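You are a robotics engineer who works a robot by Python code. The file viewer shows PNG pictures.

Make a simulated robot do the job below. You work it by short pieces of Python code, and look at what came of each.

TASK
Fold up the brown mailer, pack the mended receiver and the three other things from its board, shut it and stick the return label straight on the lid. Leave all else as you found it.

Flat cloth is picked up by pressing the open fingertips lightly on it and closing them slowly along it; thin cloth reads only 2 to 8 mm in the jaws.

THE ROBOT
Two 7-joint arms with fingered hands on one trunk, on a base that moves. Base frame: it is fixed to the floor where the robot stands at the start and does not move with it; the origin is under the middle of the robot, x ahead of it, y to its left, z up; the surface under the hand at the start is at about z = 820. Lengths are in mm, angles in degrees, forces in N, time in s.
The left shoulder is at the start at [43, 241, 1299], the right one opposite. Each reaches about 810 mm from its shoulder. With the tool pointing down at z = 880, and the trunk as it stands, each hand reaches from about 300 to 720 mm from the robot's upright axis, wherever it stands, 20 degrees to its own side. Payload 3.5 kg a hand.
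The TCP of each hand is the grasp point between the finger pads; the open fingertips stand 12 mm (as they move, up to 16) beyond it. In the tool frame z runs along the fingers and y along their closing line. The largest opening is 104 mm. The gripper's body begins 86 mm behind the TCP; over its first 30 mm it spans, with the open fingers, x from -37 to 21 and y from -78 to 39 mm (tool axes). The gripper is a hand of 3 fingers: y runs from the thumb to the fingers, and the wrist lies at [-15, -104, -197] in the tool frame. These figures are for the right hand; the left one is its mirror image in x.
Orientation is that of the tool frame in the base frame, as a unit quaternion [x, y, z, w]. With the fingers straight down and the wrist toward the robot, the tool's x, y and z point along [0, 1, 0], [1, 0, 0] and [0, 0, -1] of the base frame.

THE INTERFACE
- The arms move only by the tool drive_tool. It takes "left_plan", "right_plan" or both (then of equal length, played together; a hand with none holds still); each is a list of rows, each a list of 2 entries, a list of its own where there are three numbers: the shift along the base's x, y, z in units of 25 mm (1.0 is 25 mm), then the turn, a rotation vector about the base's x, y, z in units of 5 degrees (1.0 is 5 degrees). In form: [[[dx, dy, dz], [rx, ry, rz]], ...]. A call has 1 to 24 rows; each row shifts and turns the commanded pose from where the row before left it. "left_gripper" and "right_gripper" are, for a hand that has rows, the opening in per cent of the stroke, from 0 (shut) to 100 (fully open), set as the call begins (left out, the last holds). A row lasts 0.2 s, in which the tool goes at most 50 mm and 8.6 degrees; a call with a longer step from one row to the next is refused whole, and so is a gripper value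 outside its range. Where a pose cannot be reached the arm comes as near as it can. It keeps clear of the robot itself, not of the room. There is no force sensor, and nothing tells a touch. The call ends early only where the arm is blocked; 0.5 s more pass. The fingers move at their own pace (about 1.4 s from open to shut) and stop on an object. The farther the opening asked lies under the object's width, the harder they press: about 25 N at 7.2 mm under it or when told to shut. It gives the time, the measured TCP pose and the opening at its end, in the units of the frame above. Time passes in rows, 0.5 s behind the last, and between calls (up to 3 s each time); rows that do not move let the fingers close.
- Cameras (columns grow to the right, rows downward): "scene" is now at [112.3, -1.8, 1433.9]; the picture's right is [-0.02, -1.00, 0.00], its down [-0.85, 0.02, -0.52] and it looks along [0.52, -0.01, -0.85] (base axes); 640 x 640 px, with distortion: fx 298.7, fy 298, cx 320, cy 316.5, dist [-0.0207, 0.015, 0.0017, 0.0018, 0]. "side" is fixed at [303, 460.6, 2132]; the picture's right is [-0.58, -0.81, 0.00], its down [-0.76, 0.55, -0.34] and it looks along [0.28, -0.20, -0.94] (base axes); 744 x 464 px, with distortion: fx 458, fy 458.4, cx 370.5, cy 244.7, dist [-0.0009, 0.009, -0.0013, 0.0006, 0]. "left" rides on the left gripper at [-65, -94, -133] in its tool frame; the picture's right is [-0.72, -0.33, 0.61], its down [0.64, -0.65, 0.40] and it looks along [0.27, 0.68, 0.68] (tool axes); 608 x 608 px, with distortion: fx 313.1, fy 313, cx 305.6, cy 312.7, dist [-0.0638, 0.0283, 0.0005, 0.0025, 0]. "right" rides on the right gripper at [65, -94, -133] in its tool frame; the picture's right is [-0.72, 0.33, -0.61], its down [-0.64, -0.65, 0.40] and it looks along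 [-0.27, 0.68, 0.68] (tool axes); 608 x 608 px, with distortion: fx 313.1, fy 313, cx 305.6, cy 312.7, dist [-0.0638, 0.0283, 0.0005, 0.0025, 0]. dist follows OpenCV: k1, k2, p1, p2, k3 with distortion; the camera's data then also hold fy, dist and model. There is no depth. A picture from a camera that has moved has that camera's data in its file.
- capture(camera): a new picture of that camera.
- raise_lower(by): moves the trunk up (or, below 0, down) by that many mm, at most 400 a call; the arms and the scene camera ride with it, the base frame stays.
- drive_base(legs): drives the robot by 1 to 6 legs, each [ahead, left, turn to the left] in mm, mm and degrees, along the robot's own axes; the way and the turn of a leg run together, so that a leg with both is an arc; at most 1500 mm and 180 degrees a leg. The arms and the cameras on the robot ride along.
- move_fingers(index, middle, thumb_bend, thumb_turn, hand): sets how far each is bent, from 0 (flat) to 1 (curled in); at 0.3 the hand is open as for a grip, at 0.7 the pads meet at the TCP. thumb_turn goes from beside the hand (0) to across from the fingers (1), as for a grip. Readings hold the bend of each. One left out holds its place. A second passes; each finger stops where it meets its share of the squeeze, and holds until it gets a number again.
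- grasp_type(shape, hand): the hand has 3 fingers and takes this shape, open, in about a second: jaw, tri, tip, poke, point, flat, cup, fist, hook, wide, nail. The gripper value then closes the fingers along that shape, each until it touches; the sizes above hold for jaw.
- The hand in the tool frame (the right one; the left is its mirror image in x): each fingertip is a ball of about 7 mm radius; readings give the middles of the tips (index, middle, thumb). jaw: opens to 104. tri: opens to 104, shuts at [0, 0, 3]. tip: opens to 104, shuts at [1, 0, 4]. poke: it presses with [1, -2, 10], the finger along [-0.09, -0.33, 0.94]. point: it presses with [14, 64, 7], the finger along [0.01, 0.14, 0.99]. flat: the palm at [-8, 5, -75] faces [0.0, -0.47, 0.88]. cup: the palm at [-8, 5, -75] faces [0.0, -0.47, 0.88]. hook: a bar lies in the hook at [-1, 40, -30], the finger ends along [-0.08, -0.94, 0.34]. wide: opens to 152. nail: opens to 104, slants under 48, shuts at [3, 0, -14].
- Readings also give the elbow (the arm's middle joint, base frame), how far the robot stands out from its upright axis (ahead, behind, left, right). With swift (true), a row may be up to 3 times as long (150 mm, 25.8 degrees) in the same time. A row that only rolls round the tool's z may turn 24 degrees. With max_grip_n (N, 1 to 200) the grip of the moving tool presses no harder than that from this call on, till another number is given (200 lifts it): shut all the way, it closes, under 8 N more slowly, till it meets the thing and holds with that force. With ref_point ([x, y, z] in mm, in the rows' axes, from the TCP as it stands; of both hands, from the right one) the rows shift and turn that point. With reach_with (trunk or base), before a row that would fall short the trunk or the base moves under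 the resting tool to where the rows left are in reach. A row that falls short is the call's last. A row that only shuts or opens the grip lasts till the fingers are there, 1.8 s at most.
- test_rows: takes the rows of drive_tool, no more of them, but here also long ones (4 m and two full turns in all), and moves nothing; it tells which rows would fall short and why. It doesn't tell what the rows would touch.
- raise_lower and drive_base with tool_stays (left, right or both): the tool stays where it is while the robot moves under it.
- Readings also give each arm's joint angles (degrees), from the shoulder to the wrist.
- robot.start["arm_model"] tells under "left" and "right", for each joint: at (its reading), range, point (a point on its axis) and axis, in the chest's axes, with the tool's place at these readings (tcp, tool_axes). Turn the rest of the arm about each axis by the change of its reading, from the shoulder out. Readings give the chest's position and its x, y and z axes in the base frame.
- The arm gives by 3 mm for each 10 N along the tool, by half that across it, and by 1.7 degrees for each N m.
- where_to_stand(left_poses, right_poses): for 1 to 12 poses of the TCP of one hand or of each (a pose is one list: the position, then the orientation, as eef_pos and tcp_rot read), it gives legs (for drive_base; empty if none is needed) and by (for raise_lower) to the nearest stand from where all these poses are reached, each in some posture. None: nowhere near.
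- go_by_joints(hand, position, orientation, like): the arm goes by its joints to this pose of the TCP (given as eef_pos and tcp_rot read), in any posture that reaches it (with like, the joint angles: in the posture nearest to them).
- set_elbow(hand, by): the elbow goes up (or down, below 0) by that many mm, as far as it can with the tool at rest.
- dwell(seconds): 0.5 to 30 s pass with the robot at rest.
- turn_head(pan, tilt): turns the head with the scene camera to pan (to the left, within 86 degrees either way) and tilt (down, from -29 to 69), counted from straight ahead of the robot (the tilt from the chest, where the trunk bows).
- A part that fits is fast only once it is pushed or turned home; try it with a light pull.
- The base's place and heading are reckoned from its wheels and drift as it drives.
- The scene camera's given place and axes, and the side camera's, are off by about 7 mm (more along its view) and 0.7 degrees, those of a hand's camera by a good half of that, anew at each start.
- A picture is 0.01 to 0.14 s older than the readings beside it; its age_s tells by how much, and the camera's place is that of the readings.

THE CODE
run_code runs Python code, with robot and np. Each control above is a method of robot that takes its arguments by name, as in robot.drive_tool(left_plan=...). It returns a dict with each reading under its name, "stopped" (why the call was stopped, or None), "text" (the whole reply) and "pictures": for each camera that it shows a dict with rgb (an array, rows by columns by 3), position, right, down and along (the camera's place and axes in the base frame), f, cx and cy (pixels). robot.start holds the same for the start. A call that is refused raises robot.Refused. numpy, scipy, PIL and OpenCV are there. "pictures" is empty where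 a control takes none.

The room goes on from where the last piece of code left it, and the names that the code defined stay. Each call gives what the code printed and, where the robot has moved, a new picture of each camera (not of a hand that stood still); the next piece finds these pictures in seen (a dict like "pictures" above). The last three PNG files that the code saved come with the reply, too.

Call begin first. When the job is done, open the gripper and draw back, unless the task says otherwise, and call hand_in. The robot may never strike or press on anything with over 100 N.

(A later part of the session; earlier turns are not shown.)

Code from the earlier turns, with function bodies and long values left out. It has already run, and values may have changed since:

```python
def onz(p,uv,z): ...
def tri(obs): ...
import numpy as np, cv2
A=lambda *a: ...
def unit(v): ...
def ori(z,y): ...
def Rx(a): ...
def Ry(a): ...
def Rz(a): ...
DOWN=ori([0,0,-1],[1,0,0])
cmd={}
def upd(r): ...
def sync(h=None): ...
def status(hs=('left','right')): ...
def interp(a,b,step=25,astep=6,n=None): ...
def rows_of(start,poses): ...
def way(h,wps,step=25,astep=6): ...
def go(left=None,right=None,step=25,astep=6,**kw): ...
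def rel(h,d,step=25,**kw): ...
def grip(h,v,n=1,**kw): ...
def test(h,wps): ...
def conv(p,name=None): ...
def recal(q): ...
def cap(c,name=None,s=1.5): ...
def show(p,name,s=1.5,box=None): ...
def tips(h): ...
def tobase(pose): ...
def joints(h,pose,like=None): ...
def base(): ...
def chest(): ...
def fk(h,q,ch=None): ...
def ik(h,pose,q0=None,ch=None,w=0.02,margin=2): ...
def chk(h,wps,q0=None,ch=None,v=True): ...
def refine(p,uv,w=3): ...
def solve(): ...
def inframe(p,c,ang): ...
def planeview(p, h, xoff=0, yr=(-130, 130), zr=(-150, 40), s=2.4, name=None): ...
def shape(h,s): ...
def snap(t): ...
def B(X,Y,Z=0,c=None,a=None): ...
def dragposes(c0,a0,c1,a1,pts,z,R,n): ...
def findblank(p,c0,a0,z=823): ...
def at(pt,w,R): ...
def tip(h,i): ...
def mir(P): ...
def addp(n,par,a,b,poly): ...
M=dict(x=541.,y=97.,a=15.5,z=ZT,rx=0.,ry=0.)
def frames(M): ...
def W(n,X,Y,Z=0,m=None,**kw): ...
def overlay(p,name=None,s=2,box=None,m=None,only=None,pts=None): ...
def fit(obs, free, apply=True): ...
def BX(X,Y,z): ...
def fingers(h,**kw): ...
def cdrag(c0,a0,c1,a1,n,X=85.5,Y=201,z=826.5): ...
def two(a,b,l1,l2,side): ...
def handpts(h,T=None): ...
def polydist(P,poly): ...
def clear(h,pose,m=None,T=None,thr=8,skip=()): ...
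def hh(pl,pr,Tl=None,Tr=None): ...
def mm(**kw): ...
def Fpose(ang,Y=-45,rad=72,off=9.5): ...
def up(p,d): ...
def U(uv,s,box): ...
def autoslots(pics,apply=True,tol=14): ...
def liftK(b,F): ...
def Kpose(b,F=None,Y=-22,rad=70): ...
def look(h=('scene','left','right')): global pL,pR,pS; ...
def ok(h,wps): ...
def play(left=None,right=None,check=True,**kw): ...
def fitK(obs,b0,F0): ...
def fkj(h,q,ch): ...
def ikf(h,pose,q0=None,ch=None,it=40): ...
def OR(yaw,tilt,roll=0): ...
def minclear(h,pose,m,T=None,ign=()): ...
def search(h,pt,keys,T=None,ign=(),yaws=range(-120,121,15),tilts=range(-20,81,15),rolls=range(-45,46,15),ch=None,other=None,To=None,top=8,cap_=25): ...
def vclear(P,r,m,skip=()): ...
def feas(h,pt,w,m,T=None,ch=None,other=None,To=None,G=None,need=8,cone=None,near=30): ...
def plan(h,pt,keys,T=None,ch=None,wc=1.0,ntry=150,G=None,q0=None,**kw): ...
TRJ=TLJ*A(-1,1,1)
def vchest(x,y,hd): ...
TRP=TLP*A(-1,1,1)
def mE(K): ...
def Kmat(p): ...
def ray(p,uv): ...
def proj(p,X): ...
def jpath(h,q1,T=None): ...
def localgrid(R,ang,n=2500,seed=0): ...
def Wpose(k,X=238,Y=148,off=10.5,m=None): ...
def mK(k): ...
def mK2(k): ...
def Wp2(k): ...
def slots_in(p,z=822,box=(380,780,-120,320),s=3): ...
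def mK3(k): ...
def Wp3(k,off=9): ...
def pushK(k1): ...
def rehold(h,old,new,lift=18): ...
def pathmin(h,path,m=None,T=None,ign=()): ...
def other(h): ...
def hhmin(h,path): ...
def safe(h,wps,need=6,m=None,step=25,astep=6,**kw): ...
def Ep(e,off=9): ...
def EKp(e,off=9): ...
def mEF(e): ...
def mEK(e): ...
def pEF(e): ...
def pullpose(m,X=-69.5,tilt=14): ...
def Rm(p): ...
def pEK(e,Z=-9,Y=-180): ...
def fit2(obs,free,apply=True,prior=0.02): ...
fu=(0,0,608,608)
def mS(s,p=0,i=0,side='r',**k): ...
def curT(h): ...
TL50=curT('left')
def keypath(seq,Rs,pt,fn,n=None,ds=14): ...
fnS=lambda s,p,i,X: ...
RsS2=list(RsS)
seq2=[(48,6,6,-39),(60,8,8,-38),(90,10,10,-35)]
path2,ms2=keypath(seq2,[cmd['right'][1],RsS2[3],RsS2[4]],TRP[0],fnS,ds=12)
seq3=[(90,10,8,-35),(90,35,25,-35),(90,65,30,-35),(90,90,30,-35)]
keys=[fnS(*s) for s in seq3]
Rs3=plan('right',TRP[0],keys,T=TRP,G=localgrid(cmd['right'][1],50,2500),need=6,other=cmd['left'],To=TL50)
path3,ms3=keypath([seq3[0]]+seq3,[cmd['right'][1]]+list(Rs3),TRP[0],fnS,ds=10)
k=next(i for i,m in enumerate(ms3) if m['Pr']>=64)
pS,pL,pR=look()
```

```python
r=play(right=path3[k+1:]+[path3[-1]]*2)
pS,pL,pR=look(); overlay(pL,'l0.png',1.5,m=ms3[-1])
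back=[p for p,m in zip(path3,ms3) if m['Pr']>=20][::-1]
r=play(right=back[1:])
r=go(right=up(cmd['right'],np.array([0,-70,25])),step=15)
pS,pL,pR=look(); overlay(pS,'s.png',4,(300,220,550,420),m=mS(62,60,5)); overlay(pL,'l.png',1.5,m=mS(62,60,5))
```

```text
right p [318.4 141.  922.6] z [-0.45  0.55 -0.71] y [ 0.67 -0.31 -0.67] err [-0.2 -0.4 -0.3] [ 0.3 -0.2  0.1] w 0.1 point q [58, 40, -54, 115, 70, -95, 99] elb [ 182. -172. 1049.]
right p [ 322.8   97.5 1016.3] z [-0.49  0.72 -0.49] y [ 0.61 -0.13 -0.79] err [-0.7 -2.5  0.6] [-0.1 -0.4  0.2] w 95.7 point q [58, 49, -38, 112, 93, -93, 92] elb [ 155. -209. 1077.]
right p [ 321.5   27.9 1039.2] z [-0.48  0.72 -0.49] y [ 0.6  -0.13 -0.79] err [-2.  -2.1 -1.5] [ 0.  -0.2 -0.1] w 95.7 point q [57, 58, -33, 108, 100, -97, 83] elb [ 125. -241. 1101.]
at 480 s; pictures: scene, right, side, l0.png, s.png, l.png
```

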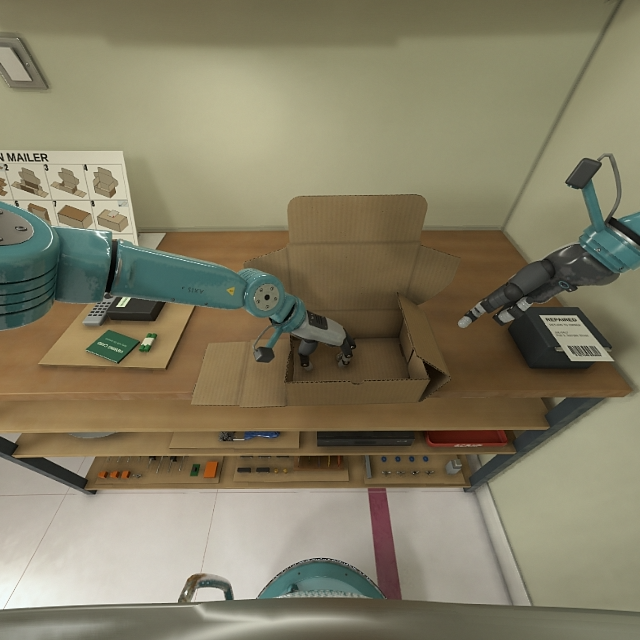

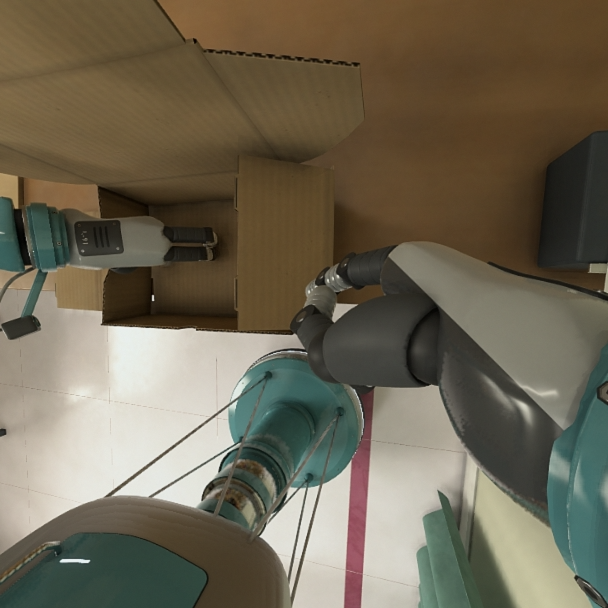

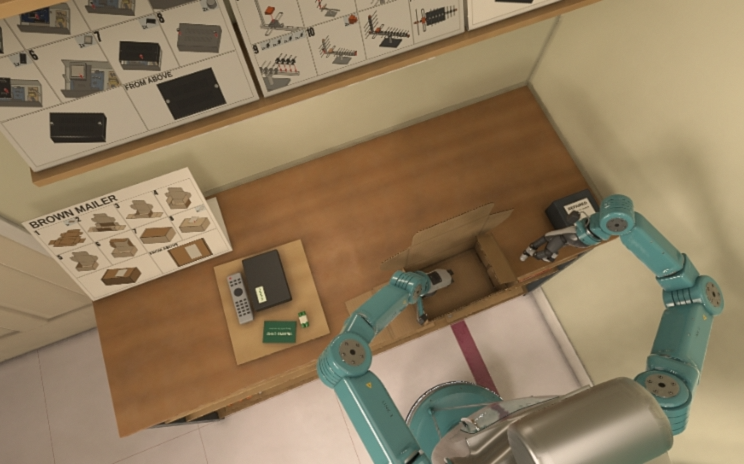

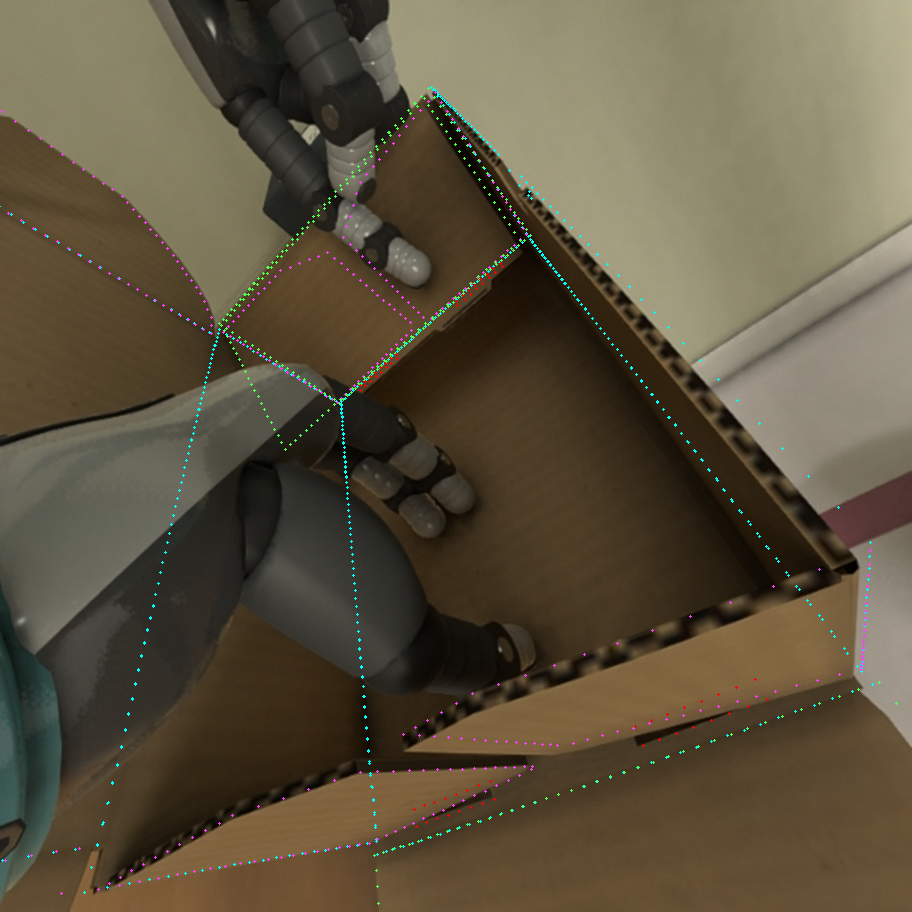

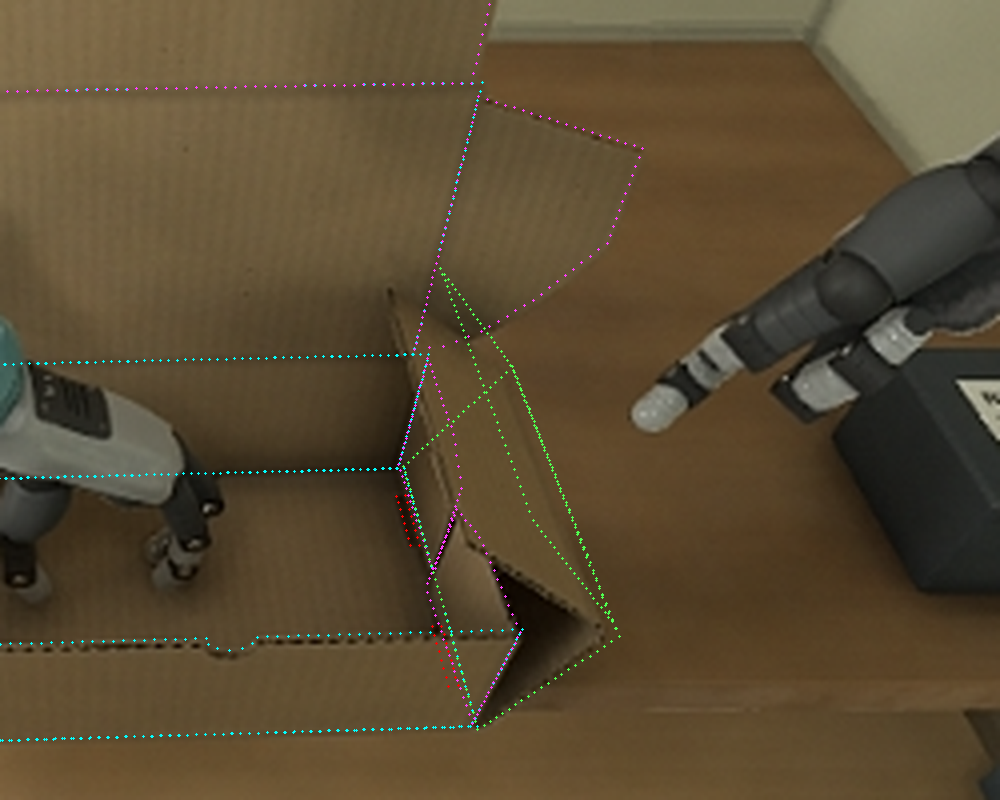

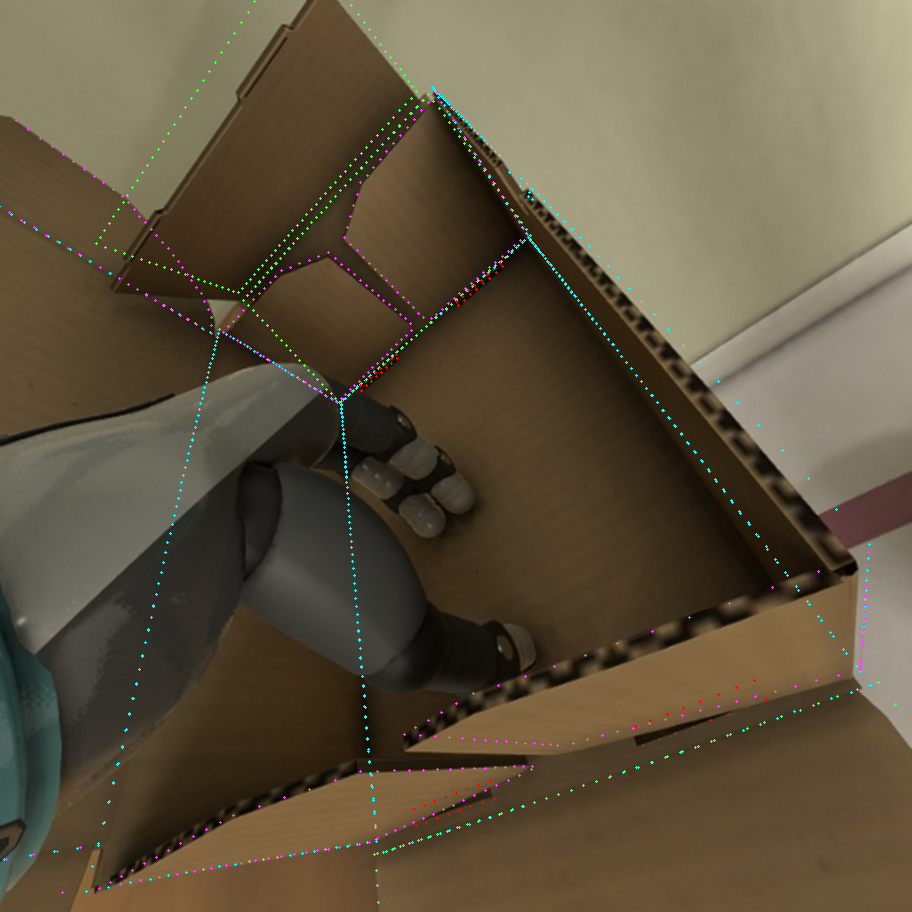

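```python
M.update(Sr=64,Pr=60,Ir=20)
b=(300,220,550,420)
obs=[(pS,'Ir',73,-302.5,U((390,290),4,b)),(pS,'Ir',-73,-302.5,U((470,540),4,b)),(pS,'Sr',-80,-211,U((606,640),4,b)),(pL,'Ir',73,-302.5,U((112,289),1.5,fu)),(pR,'Ir',73,-302.5,(239,154)),(pR,'Sr',80,-211,(334,169))]
fit2(obs,['Sr','Ir'])
RJ=Rz(M['a']+90)*DOWN
FT=(TRJ[0]+TRJ[1])/2; print(FT)
fnJ=lambda s,p,i,X,Y=-278:(W('Ir',X,Y,-9,m=mS(s,p,i)),mS(s,p,i))
seqJ=[(M['Sr'],M['Pr'],M['Ir'],-8),(80,60,22,-8),(90,62,28,-8),(90,85,35,-8),(90,90,50,-8)]
pathJ,msJ=keypath(seqJ,[RJ]*5,FT,fnJ,ds=10)
for p,m in list(zip(pathJ,msJ))[::2]:
    print(np.round(p[0]),round(m['Sr']),round(m['Pr']),round(m['Ir']),clear('right',p,m,TRJ,thr=14),hh(cmd['left'],p,TL50,TRJ))
preJ=up(pathJ[0],np.array([0,-12,25]))
_=chk('right',[preJ]+pathJ[::4])
print(pathmin('right',way('right',[up(preJ,40),preJ]),T=TRJ),ok('right',[up(preJ,40),preJ]+pathJ[::3]))
```

```text
{'Sr': np.float64(66.8), 'Ir': np.float64(15.5)} res [-1.   0.2 -1.3  0.6  0.1 -1.7  0.3 -1.7  0.6  1.3 -0.  -4. ]
[-2.5 58.3  3.6]
[397.  19. 955.] 67 60 15 {'Ir:index': 1, 'Ir:middle': 0} (122, 'palm', 'middle')
[396.  36. 950.] 73 60 19 {'Ir:index': 1, 'Ir:middle': 0} (104, 'palm', 'middle')
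[395.  52. 943.] 80 60 22 {'Ir:index': 1, 'Ir:middle': 0} (87, 'palm', 'middle')
[395.  67. 932.] 87 61 26 {'Ir:index': 1, 'Ir:middle': 0} (69, 'indexP', 'middle')
[395.  75. 917.] 90 68 30 {'Ir:index': 1, 'Ir:middle': 0} (57, 'indexP', 'middle')
[395.  73. 899.] 90 79 33 {'Ir:index': 1, 'Ir:middle': 0} (52, 'indexP', 'middle')
[395.  68. 885.] 90 87 40 {'Ir:index': 1, 'Ir:middle': 0} (53, 'indexP', 'middle')
[395.  60. 873.] 90 90 50 {'Ir:index': 1, 'Ir:middle': 0} (60, 'indexP', 'middle')
right [397.   7. 980.] ep 0 er 0 [60, 44, -34, 91, 94, -96, -56] elb [ 174. -192. 1074.] wr [ 415.  -97. 1178.]
right [397.  19. 955.] ep 0 er 0 [58, 43, -36, 91, 93, -93, -57] elb [ 171. -188. 1064.] wr [ 415.  -85. 1153.]
right [395.  52. 943.] ep 0 er 0 [57, 40, -38, 92, 90, -90, -53] elb [ 178. -174. 1054.] wr [ 414.  -52. 1140.]
right [395.  75. 917.] ep 0 er 0 [56, 38, -42, 92, 88, -85, -53] elb [ 179. -166. 1046.] wr [ 413.  -29. 1114.]
right [395.  68. 885.] ep 0 er 0 [53, 38, -43, 90, 87, -83, -57] elb [ 170. -167. 1036.] wr [ 414.  -36. 1082.]
(27, 'Ir:middle') True
at 480 s; pictures: scene, side
```

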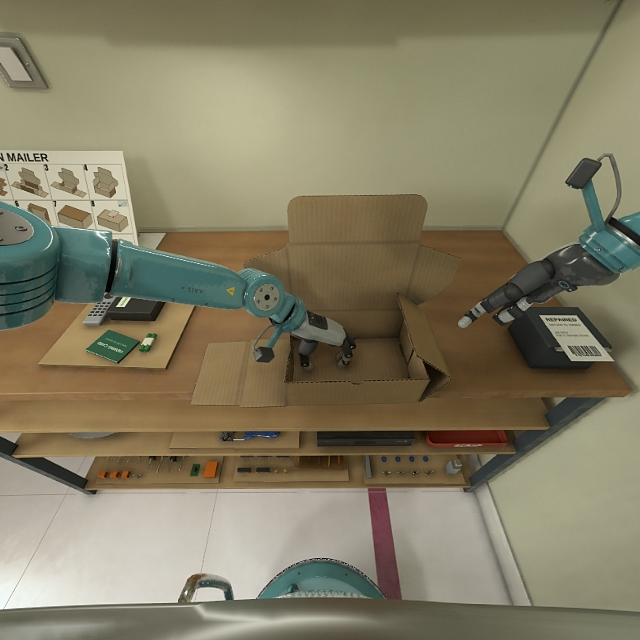

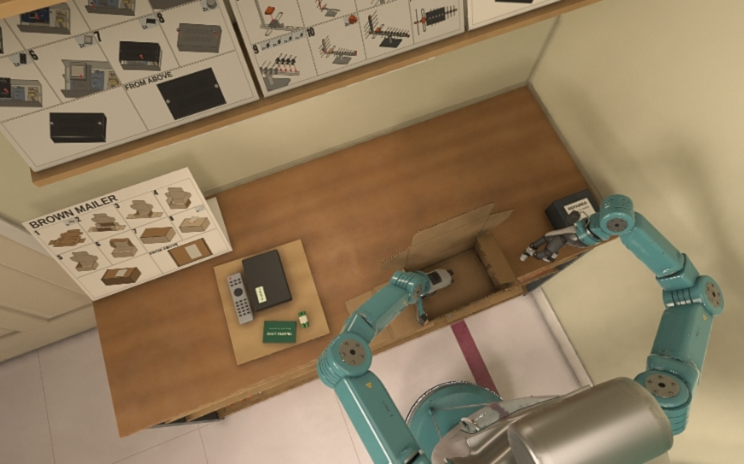

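```python
r=shape('right','jaw'); r=grip('right',100,n=3)
r=go(right=[up(preJ,40),preJ],step=25,astep=8)
r=play(right=way('right',[pathJ[0]],step=12)+pathJ[1:]+[pathJ[-1]])
pS,pL,pR=look(); overlay(pS,'s.png',4,(300,220,550,420),m=msJ[-1]); overlay(pL,'l.png',1.5,m=msJ[-1]); status()
```

```text
jaw [[5.8, 58.9, 3.0], [-11.5, 49.5, 5.0], [2.2, -53.6, 3.1]] [0.3, 0.37, 0.33, 0.96] 95.7
right p [ 321.6   28.2 1039.1] z [-0.49  0.72 -0.49] y [ 0.6  -0.13 -0.79] err [-1.9 -1.8 -1.6] [-0.1 -0.1 -0. ] w 99.0 jaw q [57, 58, -33, 108, 100, -97, 83] elb [ 125. -238. 1099.]
right p [395.2   4.1 978.7] z [ 0.  0. -1.] y [-0.04  1.    0.  ] err [-1.4 -2.9 -1.6] [ 0.1 -0.1  0.1] w 99.0 jaw q [59, 44, -33, 91, 94, -97, -56] elb [ 172. -193. 1069.]
right p [395.   58.6 873.3] z [ 0.    0.01 -1.  ] y [-0.03  1.    0.01] err [-0.2 -1.1  0.8] [ 0.4 -0.1 -0. ] w 99.0 jaw q [49, 37, -38, 89, 85, -85, -60] elb [ 164. -165. 1022.]
left p [404.7 239.5 834.6] z [ 0.   -0.01 -1.  ] y [ 0.18 -0.98  0.01] err [ 0.7 -1.3  4.1] [0.3 0.  0.1] w 52.9 jaw q [98, 16, -123, 82, -60, 23, 145] elb [ 270.  548. 1177.]
right p [395.   58.6 873.3] z [ 0.    0.01 -1.  ] y [-0.03  1.    0.01] err [-0.2 -1.1  0.8] [ 0.4 -0.1 -0. ] w 99.0 jaw q [49, 37, -38, 89, 85, -85, -60] elb [ 164. -165. 1022.]
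at 489 s; pictures: scene, right, side, s.png, l.png
```

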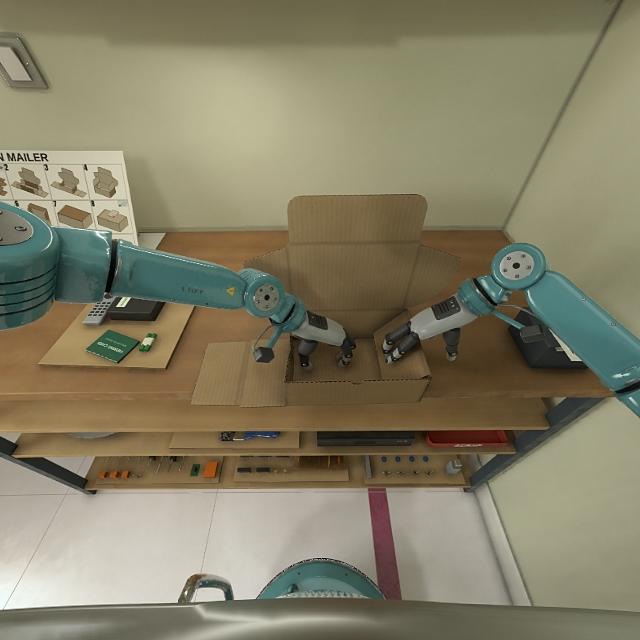

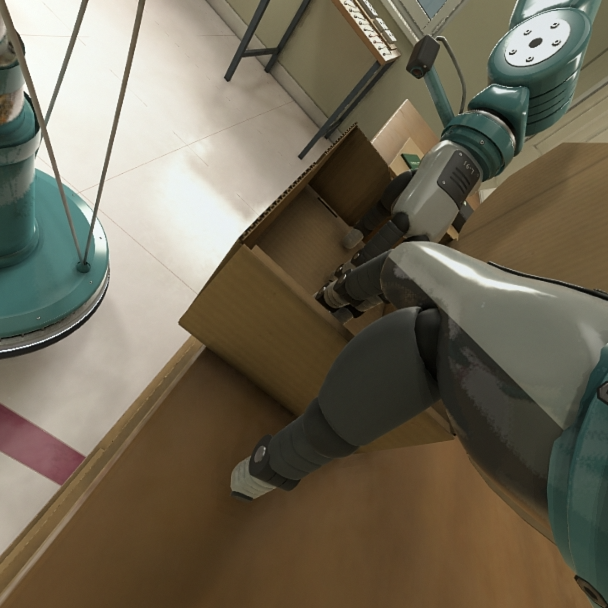

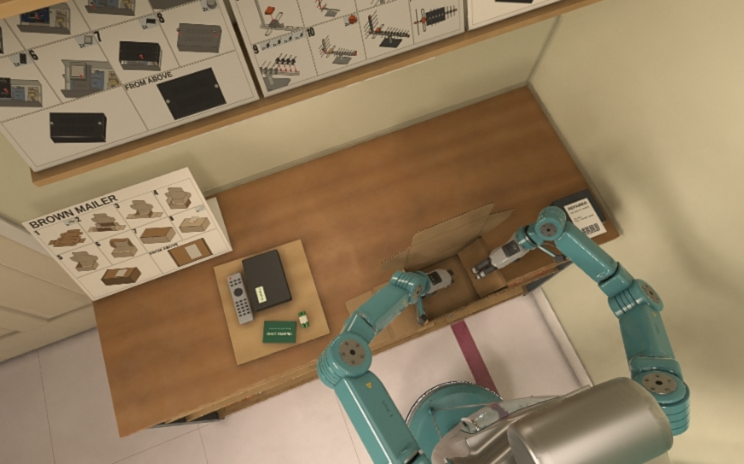

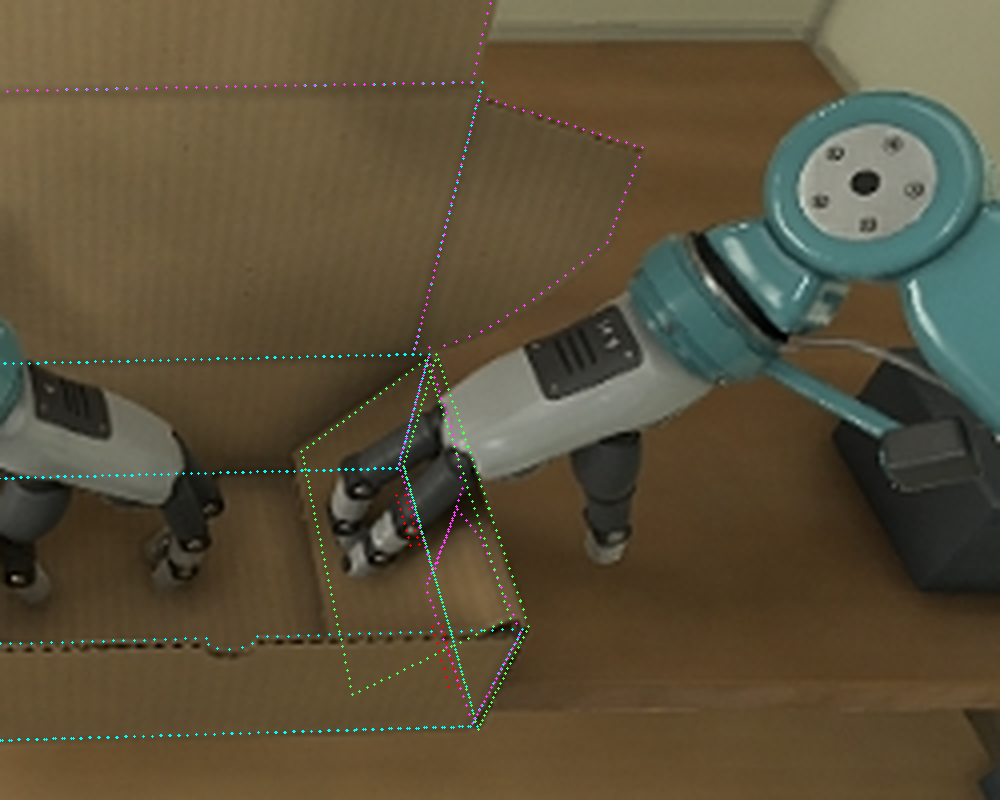

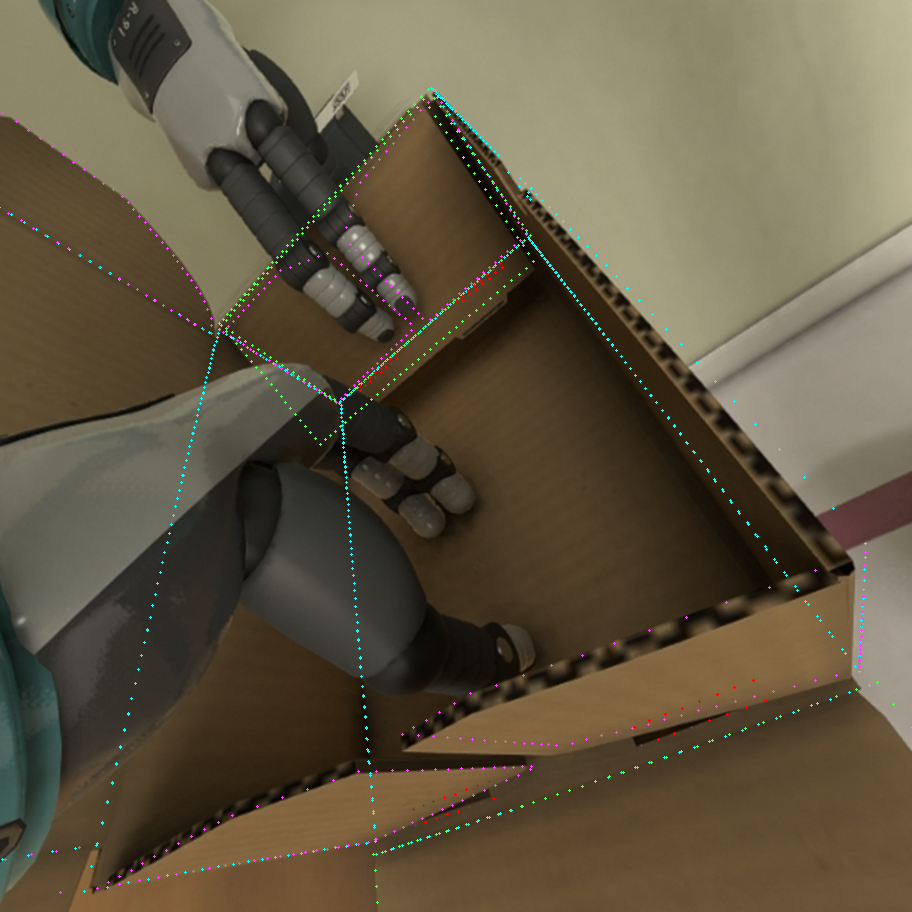

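```python
p1=(BX(-8,-125,821.5+48),RJ)
r=play(right=way('right',[p1],step=3)+[p1]*3,rg=55,max_grip_n=20)
pS,pL,pR=look(); overlay(pL,'l0.png',1.5,m=mS(90,90,68))
p2=(BX(-8,-120,821.5+35),RJ)
r=play(right=way('right',[p2],step=4))
r=grip('right',0,n=6,max_grip_n=20)
pS,pL,pR=look(); overlay(pS,'s.png',4,(300,220,550,420),m=mS(90,90,90)); show(pL,'l.png',3,(120,40,400,320)); status()
```

```text
right p [396.1  63.1 870. ] z [ 0.  0. -1.] y [-0.04  1.    0.  ] err [-1.4 -0.7  0.5] [ 0.1 -0.1  0.1] w 67.6 jaw q [50, 36, -39, 88, 84, -84, -60] elb [ 165. -157. 1022.]
right p [397.   66.9 856.5] z [ 0.  0. -1.] y [-0.04  1.    0.  ] err [-0.3 -1.9 -0. ] [ 0.1 -0.1  0.1] w 55.1 jaw q [49, 36, -39, 87, 83, -83, -61] elb [ 164. -154. 1017.]
right p [396.7  67.1 856.5] z [ 0.  0. -1.] y [-0.04  1.    0.  ] err [-0.7 -1.7 -0. ] [ 0.1 -0.1  0.1] w 30.5 jaw q [49, 36, -39, 87, 83, -83, -61] elb [ 164. -154. 1017.]
left p [404.8 238.3 835.5] z [ 0.   -0.01 -1.  ] y [ 0.18 -0.98  0.01] err [ 0.8 -2.5  5. ] [0.4 0.1 0.1] w 52.3 jaw q [98, 16, -123, 82, -61, 23, 145] elb [ 274.  548. 1177.]
right p [396.7  67.1 856.5] z [ 0.  0. -1.] y [-0.04  1.    0.  ] err [-0.7 -1.7 -0. ] [ 0.1 -0.1  0.1] w 30.5 jaw q [49, 36, -39, 87, 83, -83, -61] elb [ 164. -154. 1017.]
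at 497 s; pictures: scene, right, side, l0.png, s.png, l.png
```

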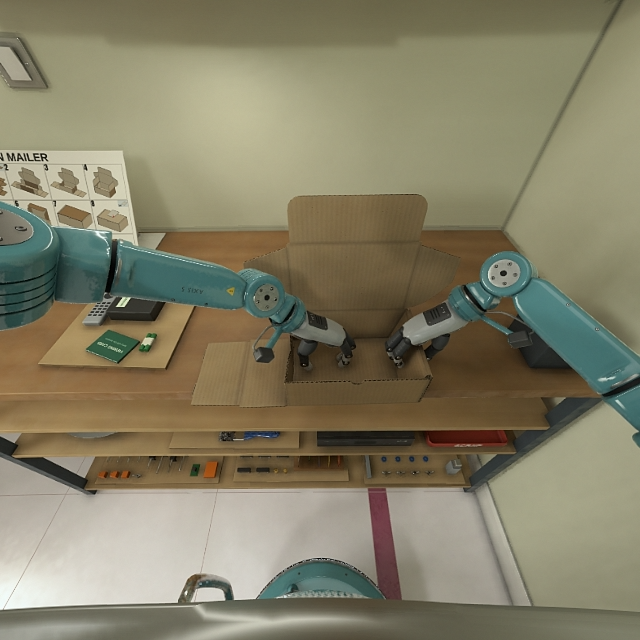

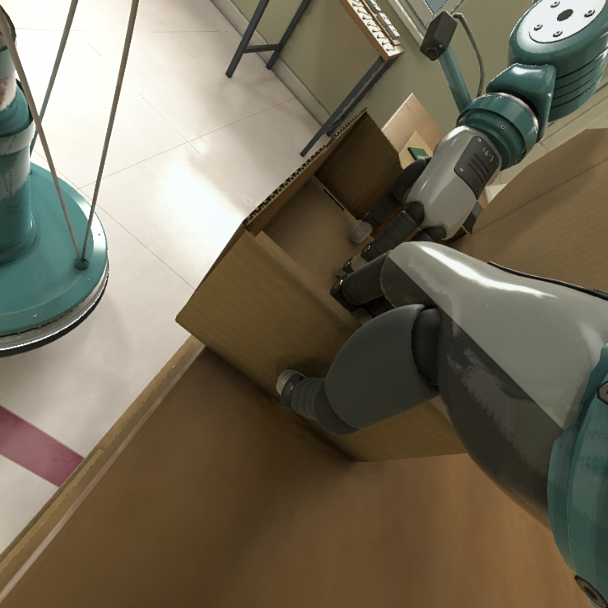

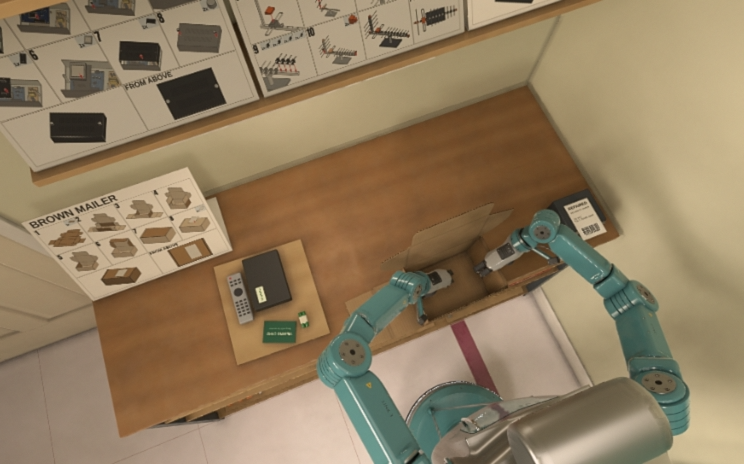

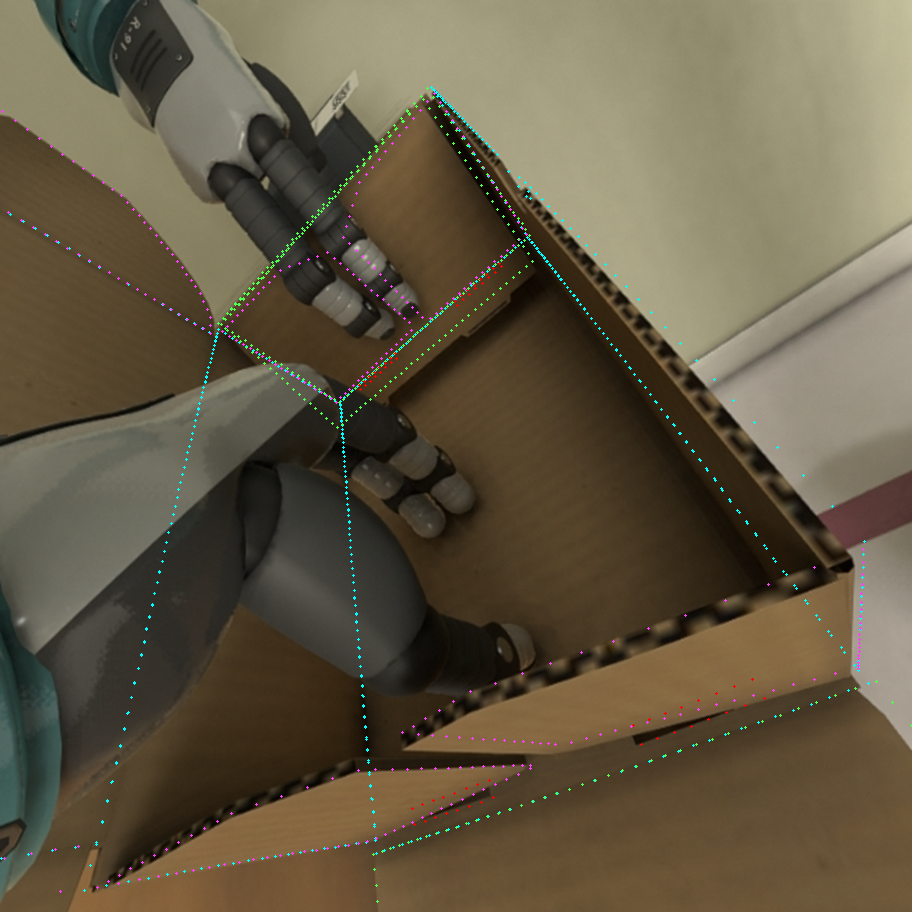

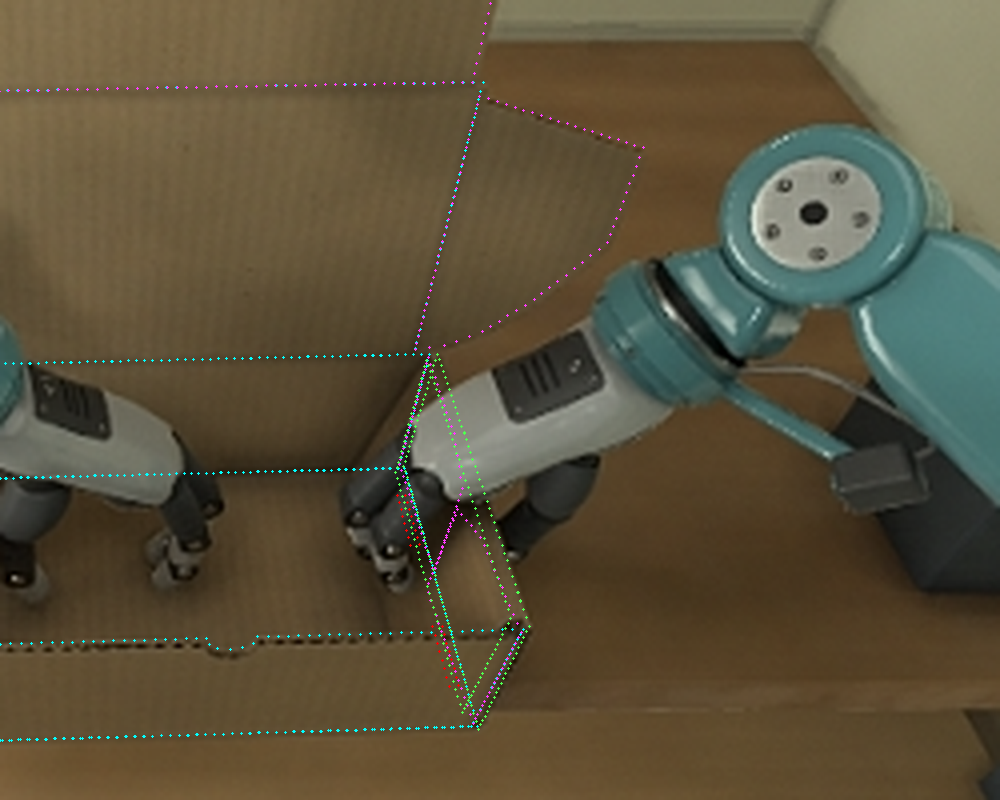

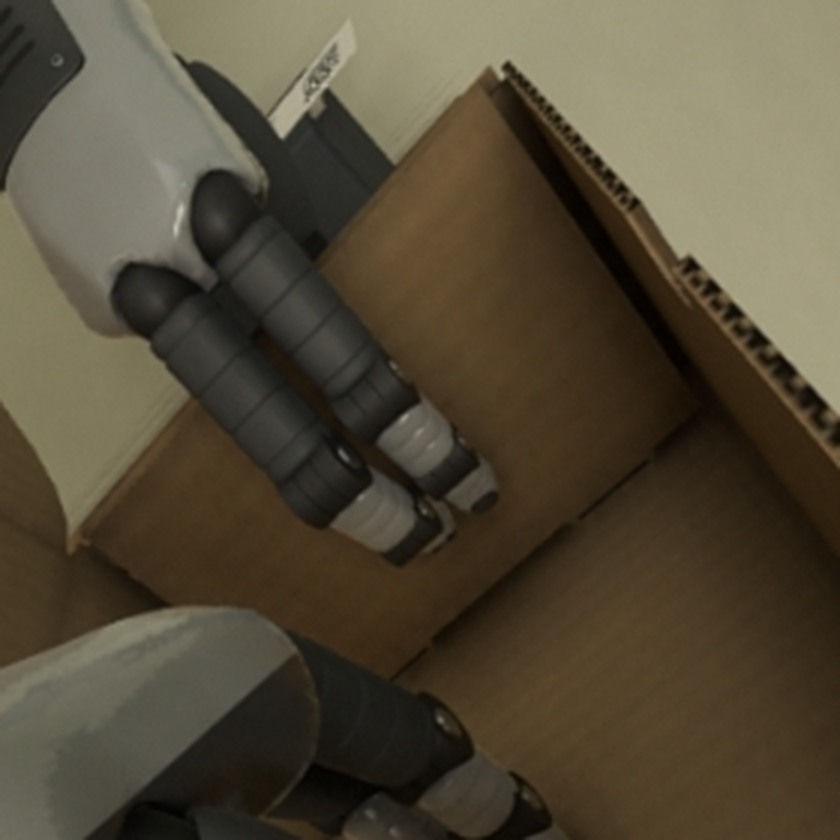

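```python
r=robot.dwell(seconds=1); upd(r); status(('right',))
print(curT('right')); print({k:v for k,v in r.items() if 'right' in k and k not in('text',)} if False else r['text'][:2500])
pS,pL,pR=look(); show(pL,'l.png',3,(120,40,400,320))
```

```text
right p [396.9  66.4 856.3] z [ 0.  0. -1.] y [-0.04  1.    0.  ] err [-0.5 -2.4 -0.2] [ 0.1 -0.1  0.1] w 28.9 jaw q [49, 36, -39, 87, 83, -83, -61] elb [ 164. -154. 1017.]
[[  6.6  25.    2.8]
 [-10.7  25.1   2.7]
 [  1.2  -6.6   0.2]]
time_s: 499.2
left_eef_pos: [450.3, 133.9, 835.0]
left_tcp_rot: [0.999, -0.032, 0.0, 0.005]
left_grip_width: 52.3
left_shape: jaw
left_bend: [0.5, 0.5, 0.5, 1.0]
left_fingertips: [[-6.0, 32.8, 3.5], [11.9, 32.7, 4.0], [0.2, -34.4, 2.2]]
left_joint angles: [97.4, 16.1, -122.7, 82.0, -60.6, 22.8, 144.9]
left_elbow: [397.5, 465.9, 1177.5]
right_eef_pos: [401.2, -30.9, 856.3]
right_tcp_rot: [0.103, 0.995, 0.001, 0.001]
right_grip_width: 28.9
right_shape: jaw
right_bend: [0.57, 0.56, 0.65, 1.0]
right_fingertips: [[6.6, 25.0, 2.8], [-10.7, 25.1, 2.7], [1.2, -6.6, 0.2]]
right_joint angles: [48.9, 35.6, -39.4, 86.8, 83.0, -83.2, -61.1]
right_elbow: [122.6, -189.3, 1016.9]
trunk travel left (down, up): [-293.0, 461.0]
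robot x, y, heading: [-28.4, 261.2, -13.7]
stands out: [554.0, 240.0, 376.0, 479.0]
chest position: [17.6, 248.0, 1197.2]
chest axes: [[0.9628, -0.2348, -0.1338], [0.237, 0.9715, 0.0002], [0.1299, -0.0319, 0.991]]
head pan, tilt: [0.1, 46.0]
at 499 s; pictures: scene, side, l.png
```

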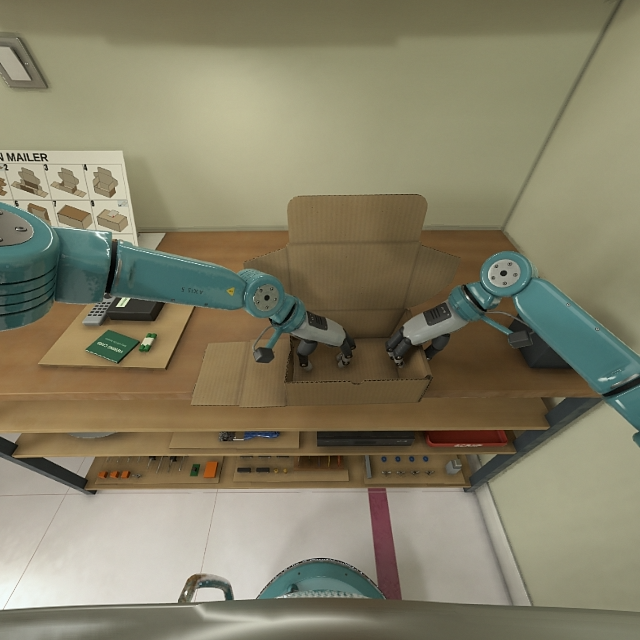

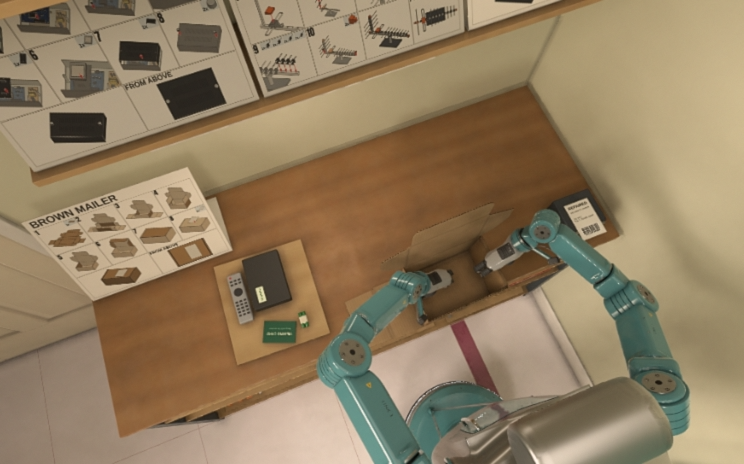

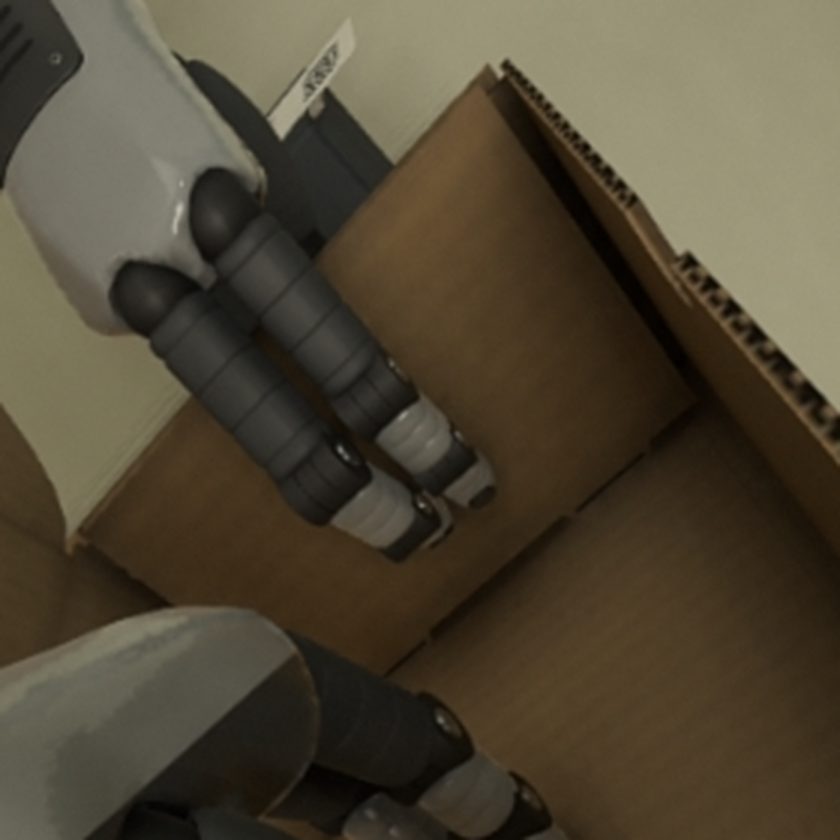

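```python
r=grip('right',0,n=8,max_grip_n=40)
print(curT('right'))
pS,pL,pR=look(); show(pL,'l.png',3,(120,40,400,320)); status()
```

```text
right p [396.5  66.5 856.4] z [ 0.  0. -1.] y [-0.04  1.    0.  ] err [-0.8 -2.3 -0.1] [ 0.  -0.1  0.1] w 22.7 jaw q [49, 36, -39, 87, 83, -83, -61] elb [ 164. -154. 1017.]
[[  5.5  20.7   3.9]
 [-11.5  20.8   3.5]
 [  0.2  -4.9   0.4]]
left p [405.  238.2 835.8] z [ 0.   -0.01 -1.  ] y [ 0.18 -0.98  0.01] err [ 1.  -2.6  5.3] [0.6 0.1 0.2] w 52.9 jaw q [98, 16, -123, 82, -60, 23, 145] elb [ 274.  547. 1182.]
right p [396.5  66.5 856.4] z [ 0.  0. -1.] y [-0.04  1.    0.  ] err [-0.8 -2.3 -0.1] [ 0.  -0.1  0.1] w 22.7 jaw q [49, 36, -39, 87, 83, -83, -61] elb [ 164. -154. 1017.]
at 501 s; pictures: scene, right, side, l.png
```

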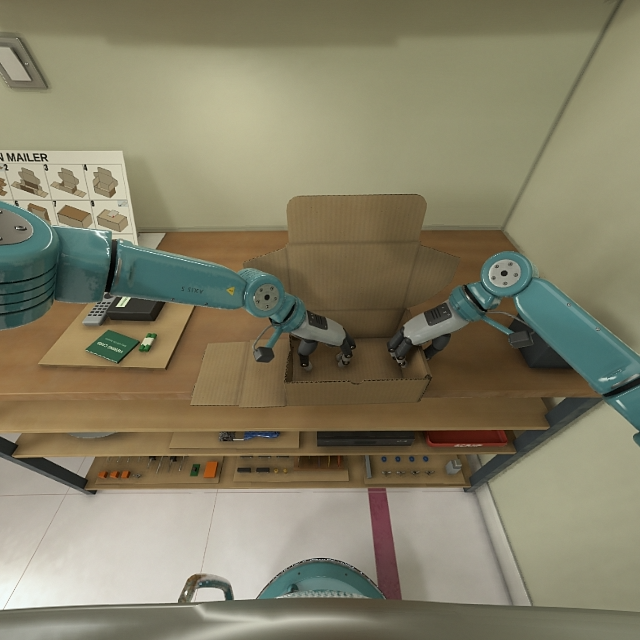

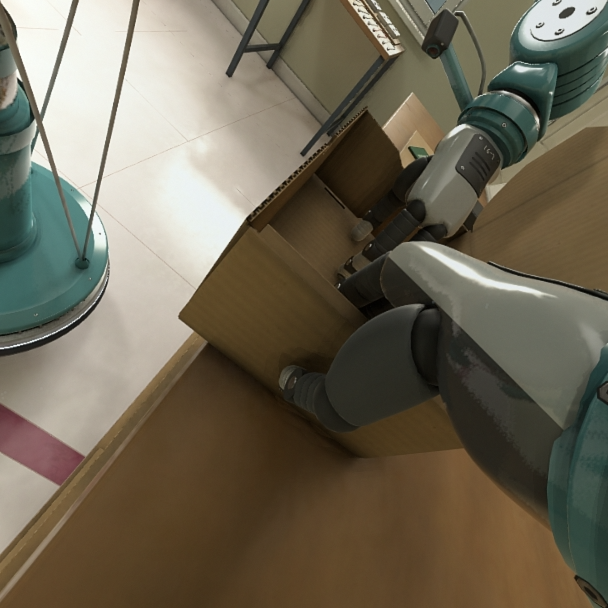

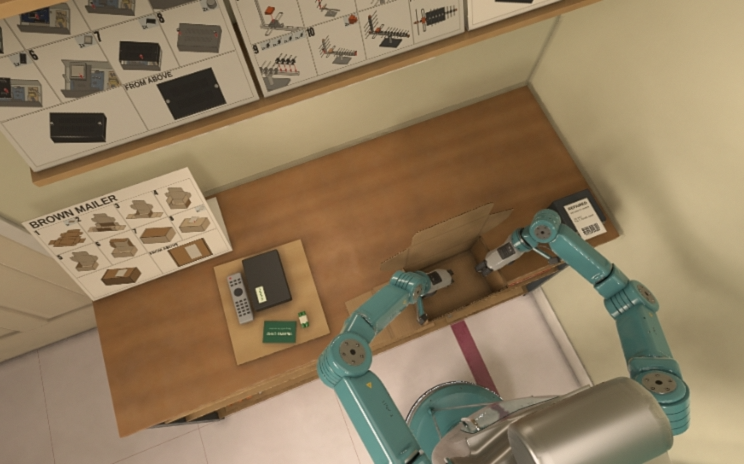

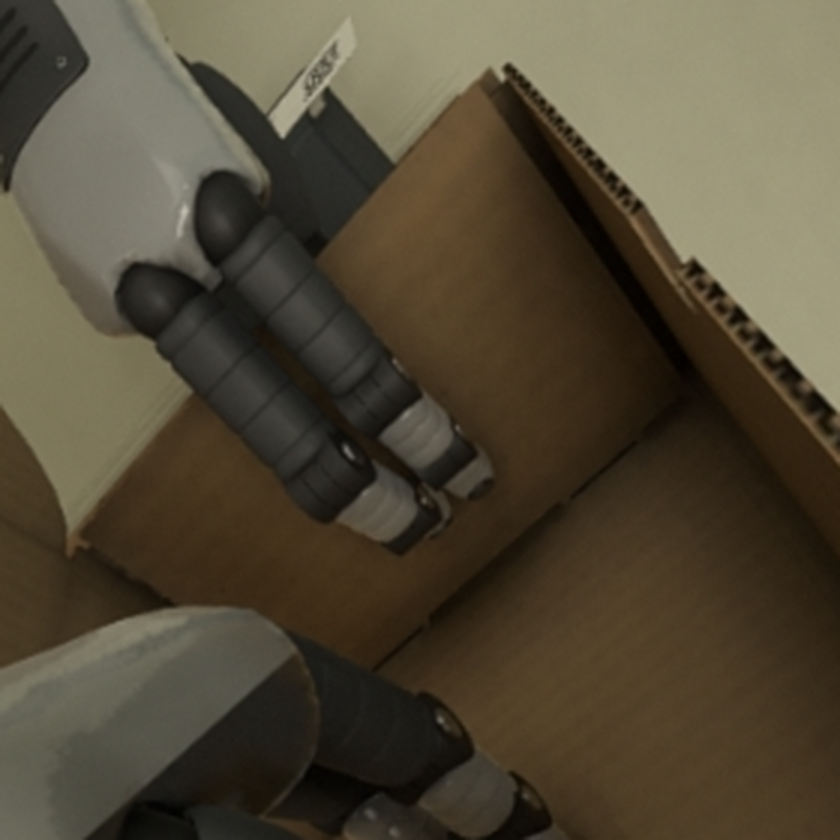

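```python
M.update(Sr=90,Pr=90,Ir=85)
bl=(120,40,400,320)
obs=[(pL,'Ir',-73,-302.5,U((683,387),3,bl)),(pL,'Sr',-80,-211,U((492,68),3,bl)),(pL,'Sr',80,-211,U((68,545),3,bl)),(pR,'Sr',-80,-123,(179,318)),(pR,'Sr',80,-123,(358,457)),(pR,'Sr',-80,-211,(247,226)),(pR,'F',-165,120,(367,108))]
fit2(obs,['x','y','a','Ir','Sr'])
r=robot.dwell(seconds=2); upd(r); print(curT('right'), r['right_grip_width'], r['right_bend'])
pS,pL,pR=look(); overlay(pL,'l.png',4,(200,120,400,300))
```

```text
{'x': np.float64(401.5), 'y': np.float64(189.4), 'a': np.float64(2.4), 'Ir': np.float64(83.1), 'Sr': np.float64(91.2)} res [ 3.8 -3.   2.3 -4.9  3.7 -5.5 -0.9  0.4  3.4 -0.   7.9  3.3 -0.7 -1.2]
[[  6.5  18.4   3.2]
 [-11.4  17.7   2.1]
 [  1.3  -0.7  -0.7]] 18.1 [0.63, 0.62, 0.74, 1.0]
at 503 s; pictures: scene, right, side, l.png
```

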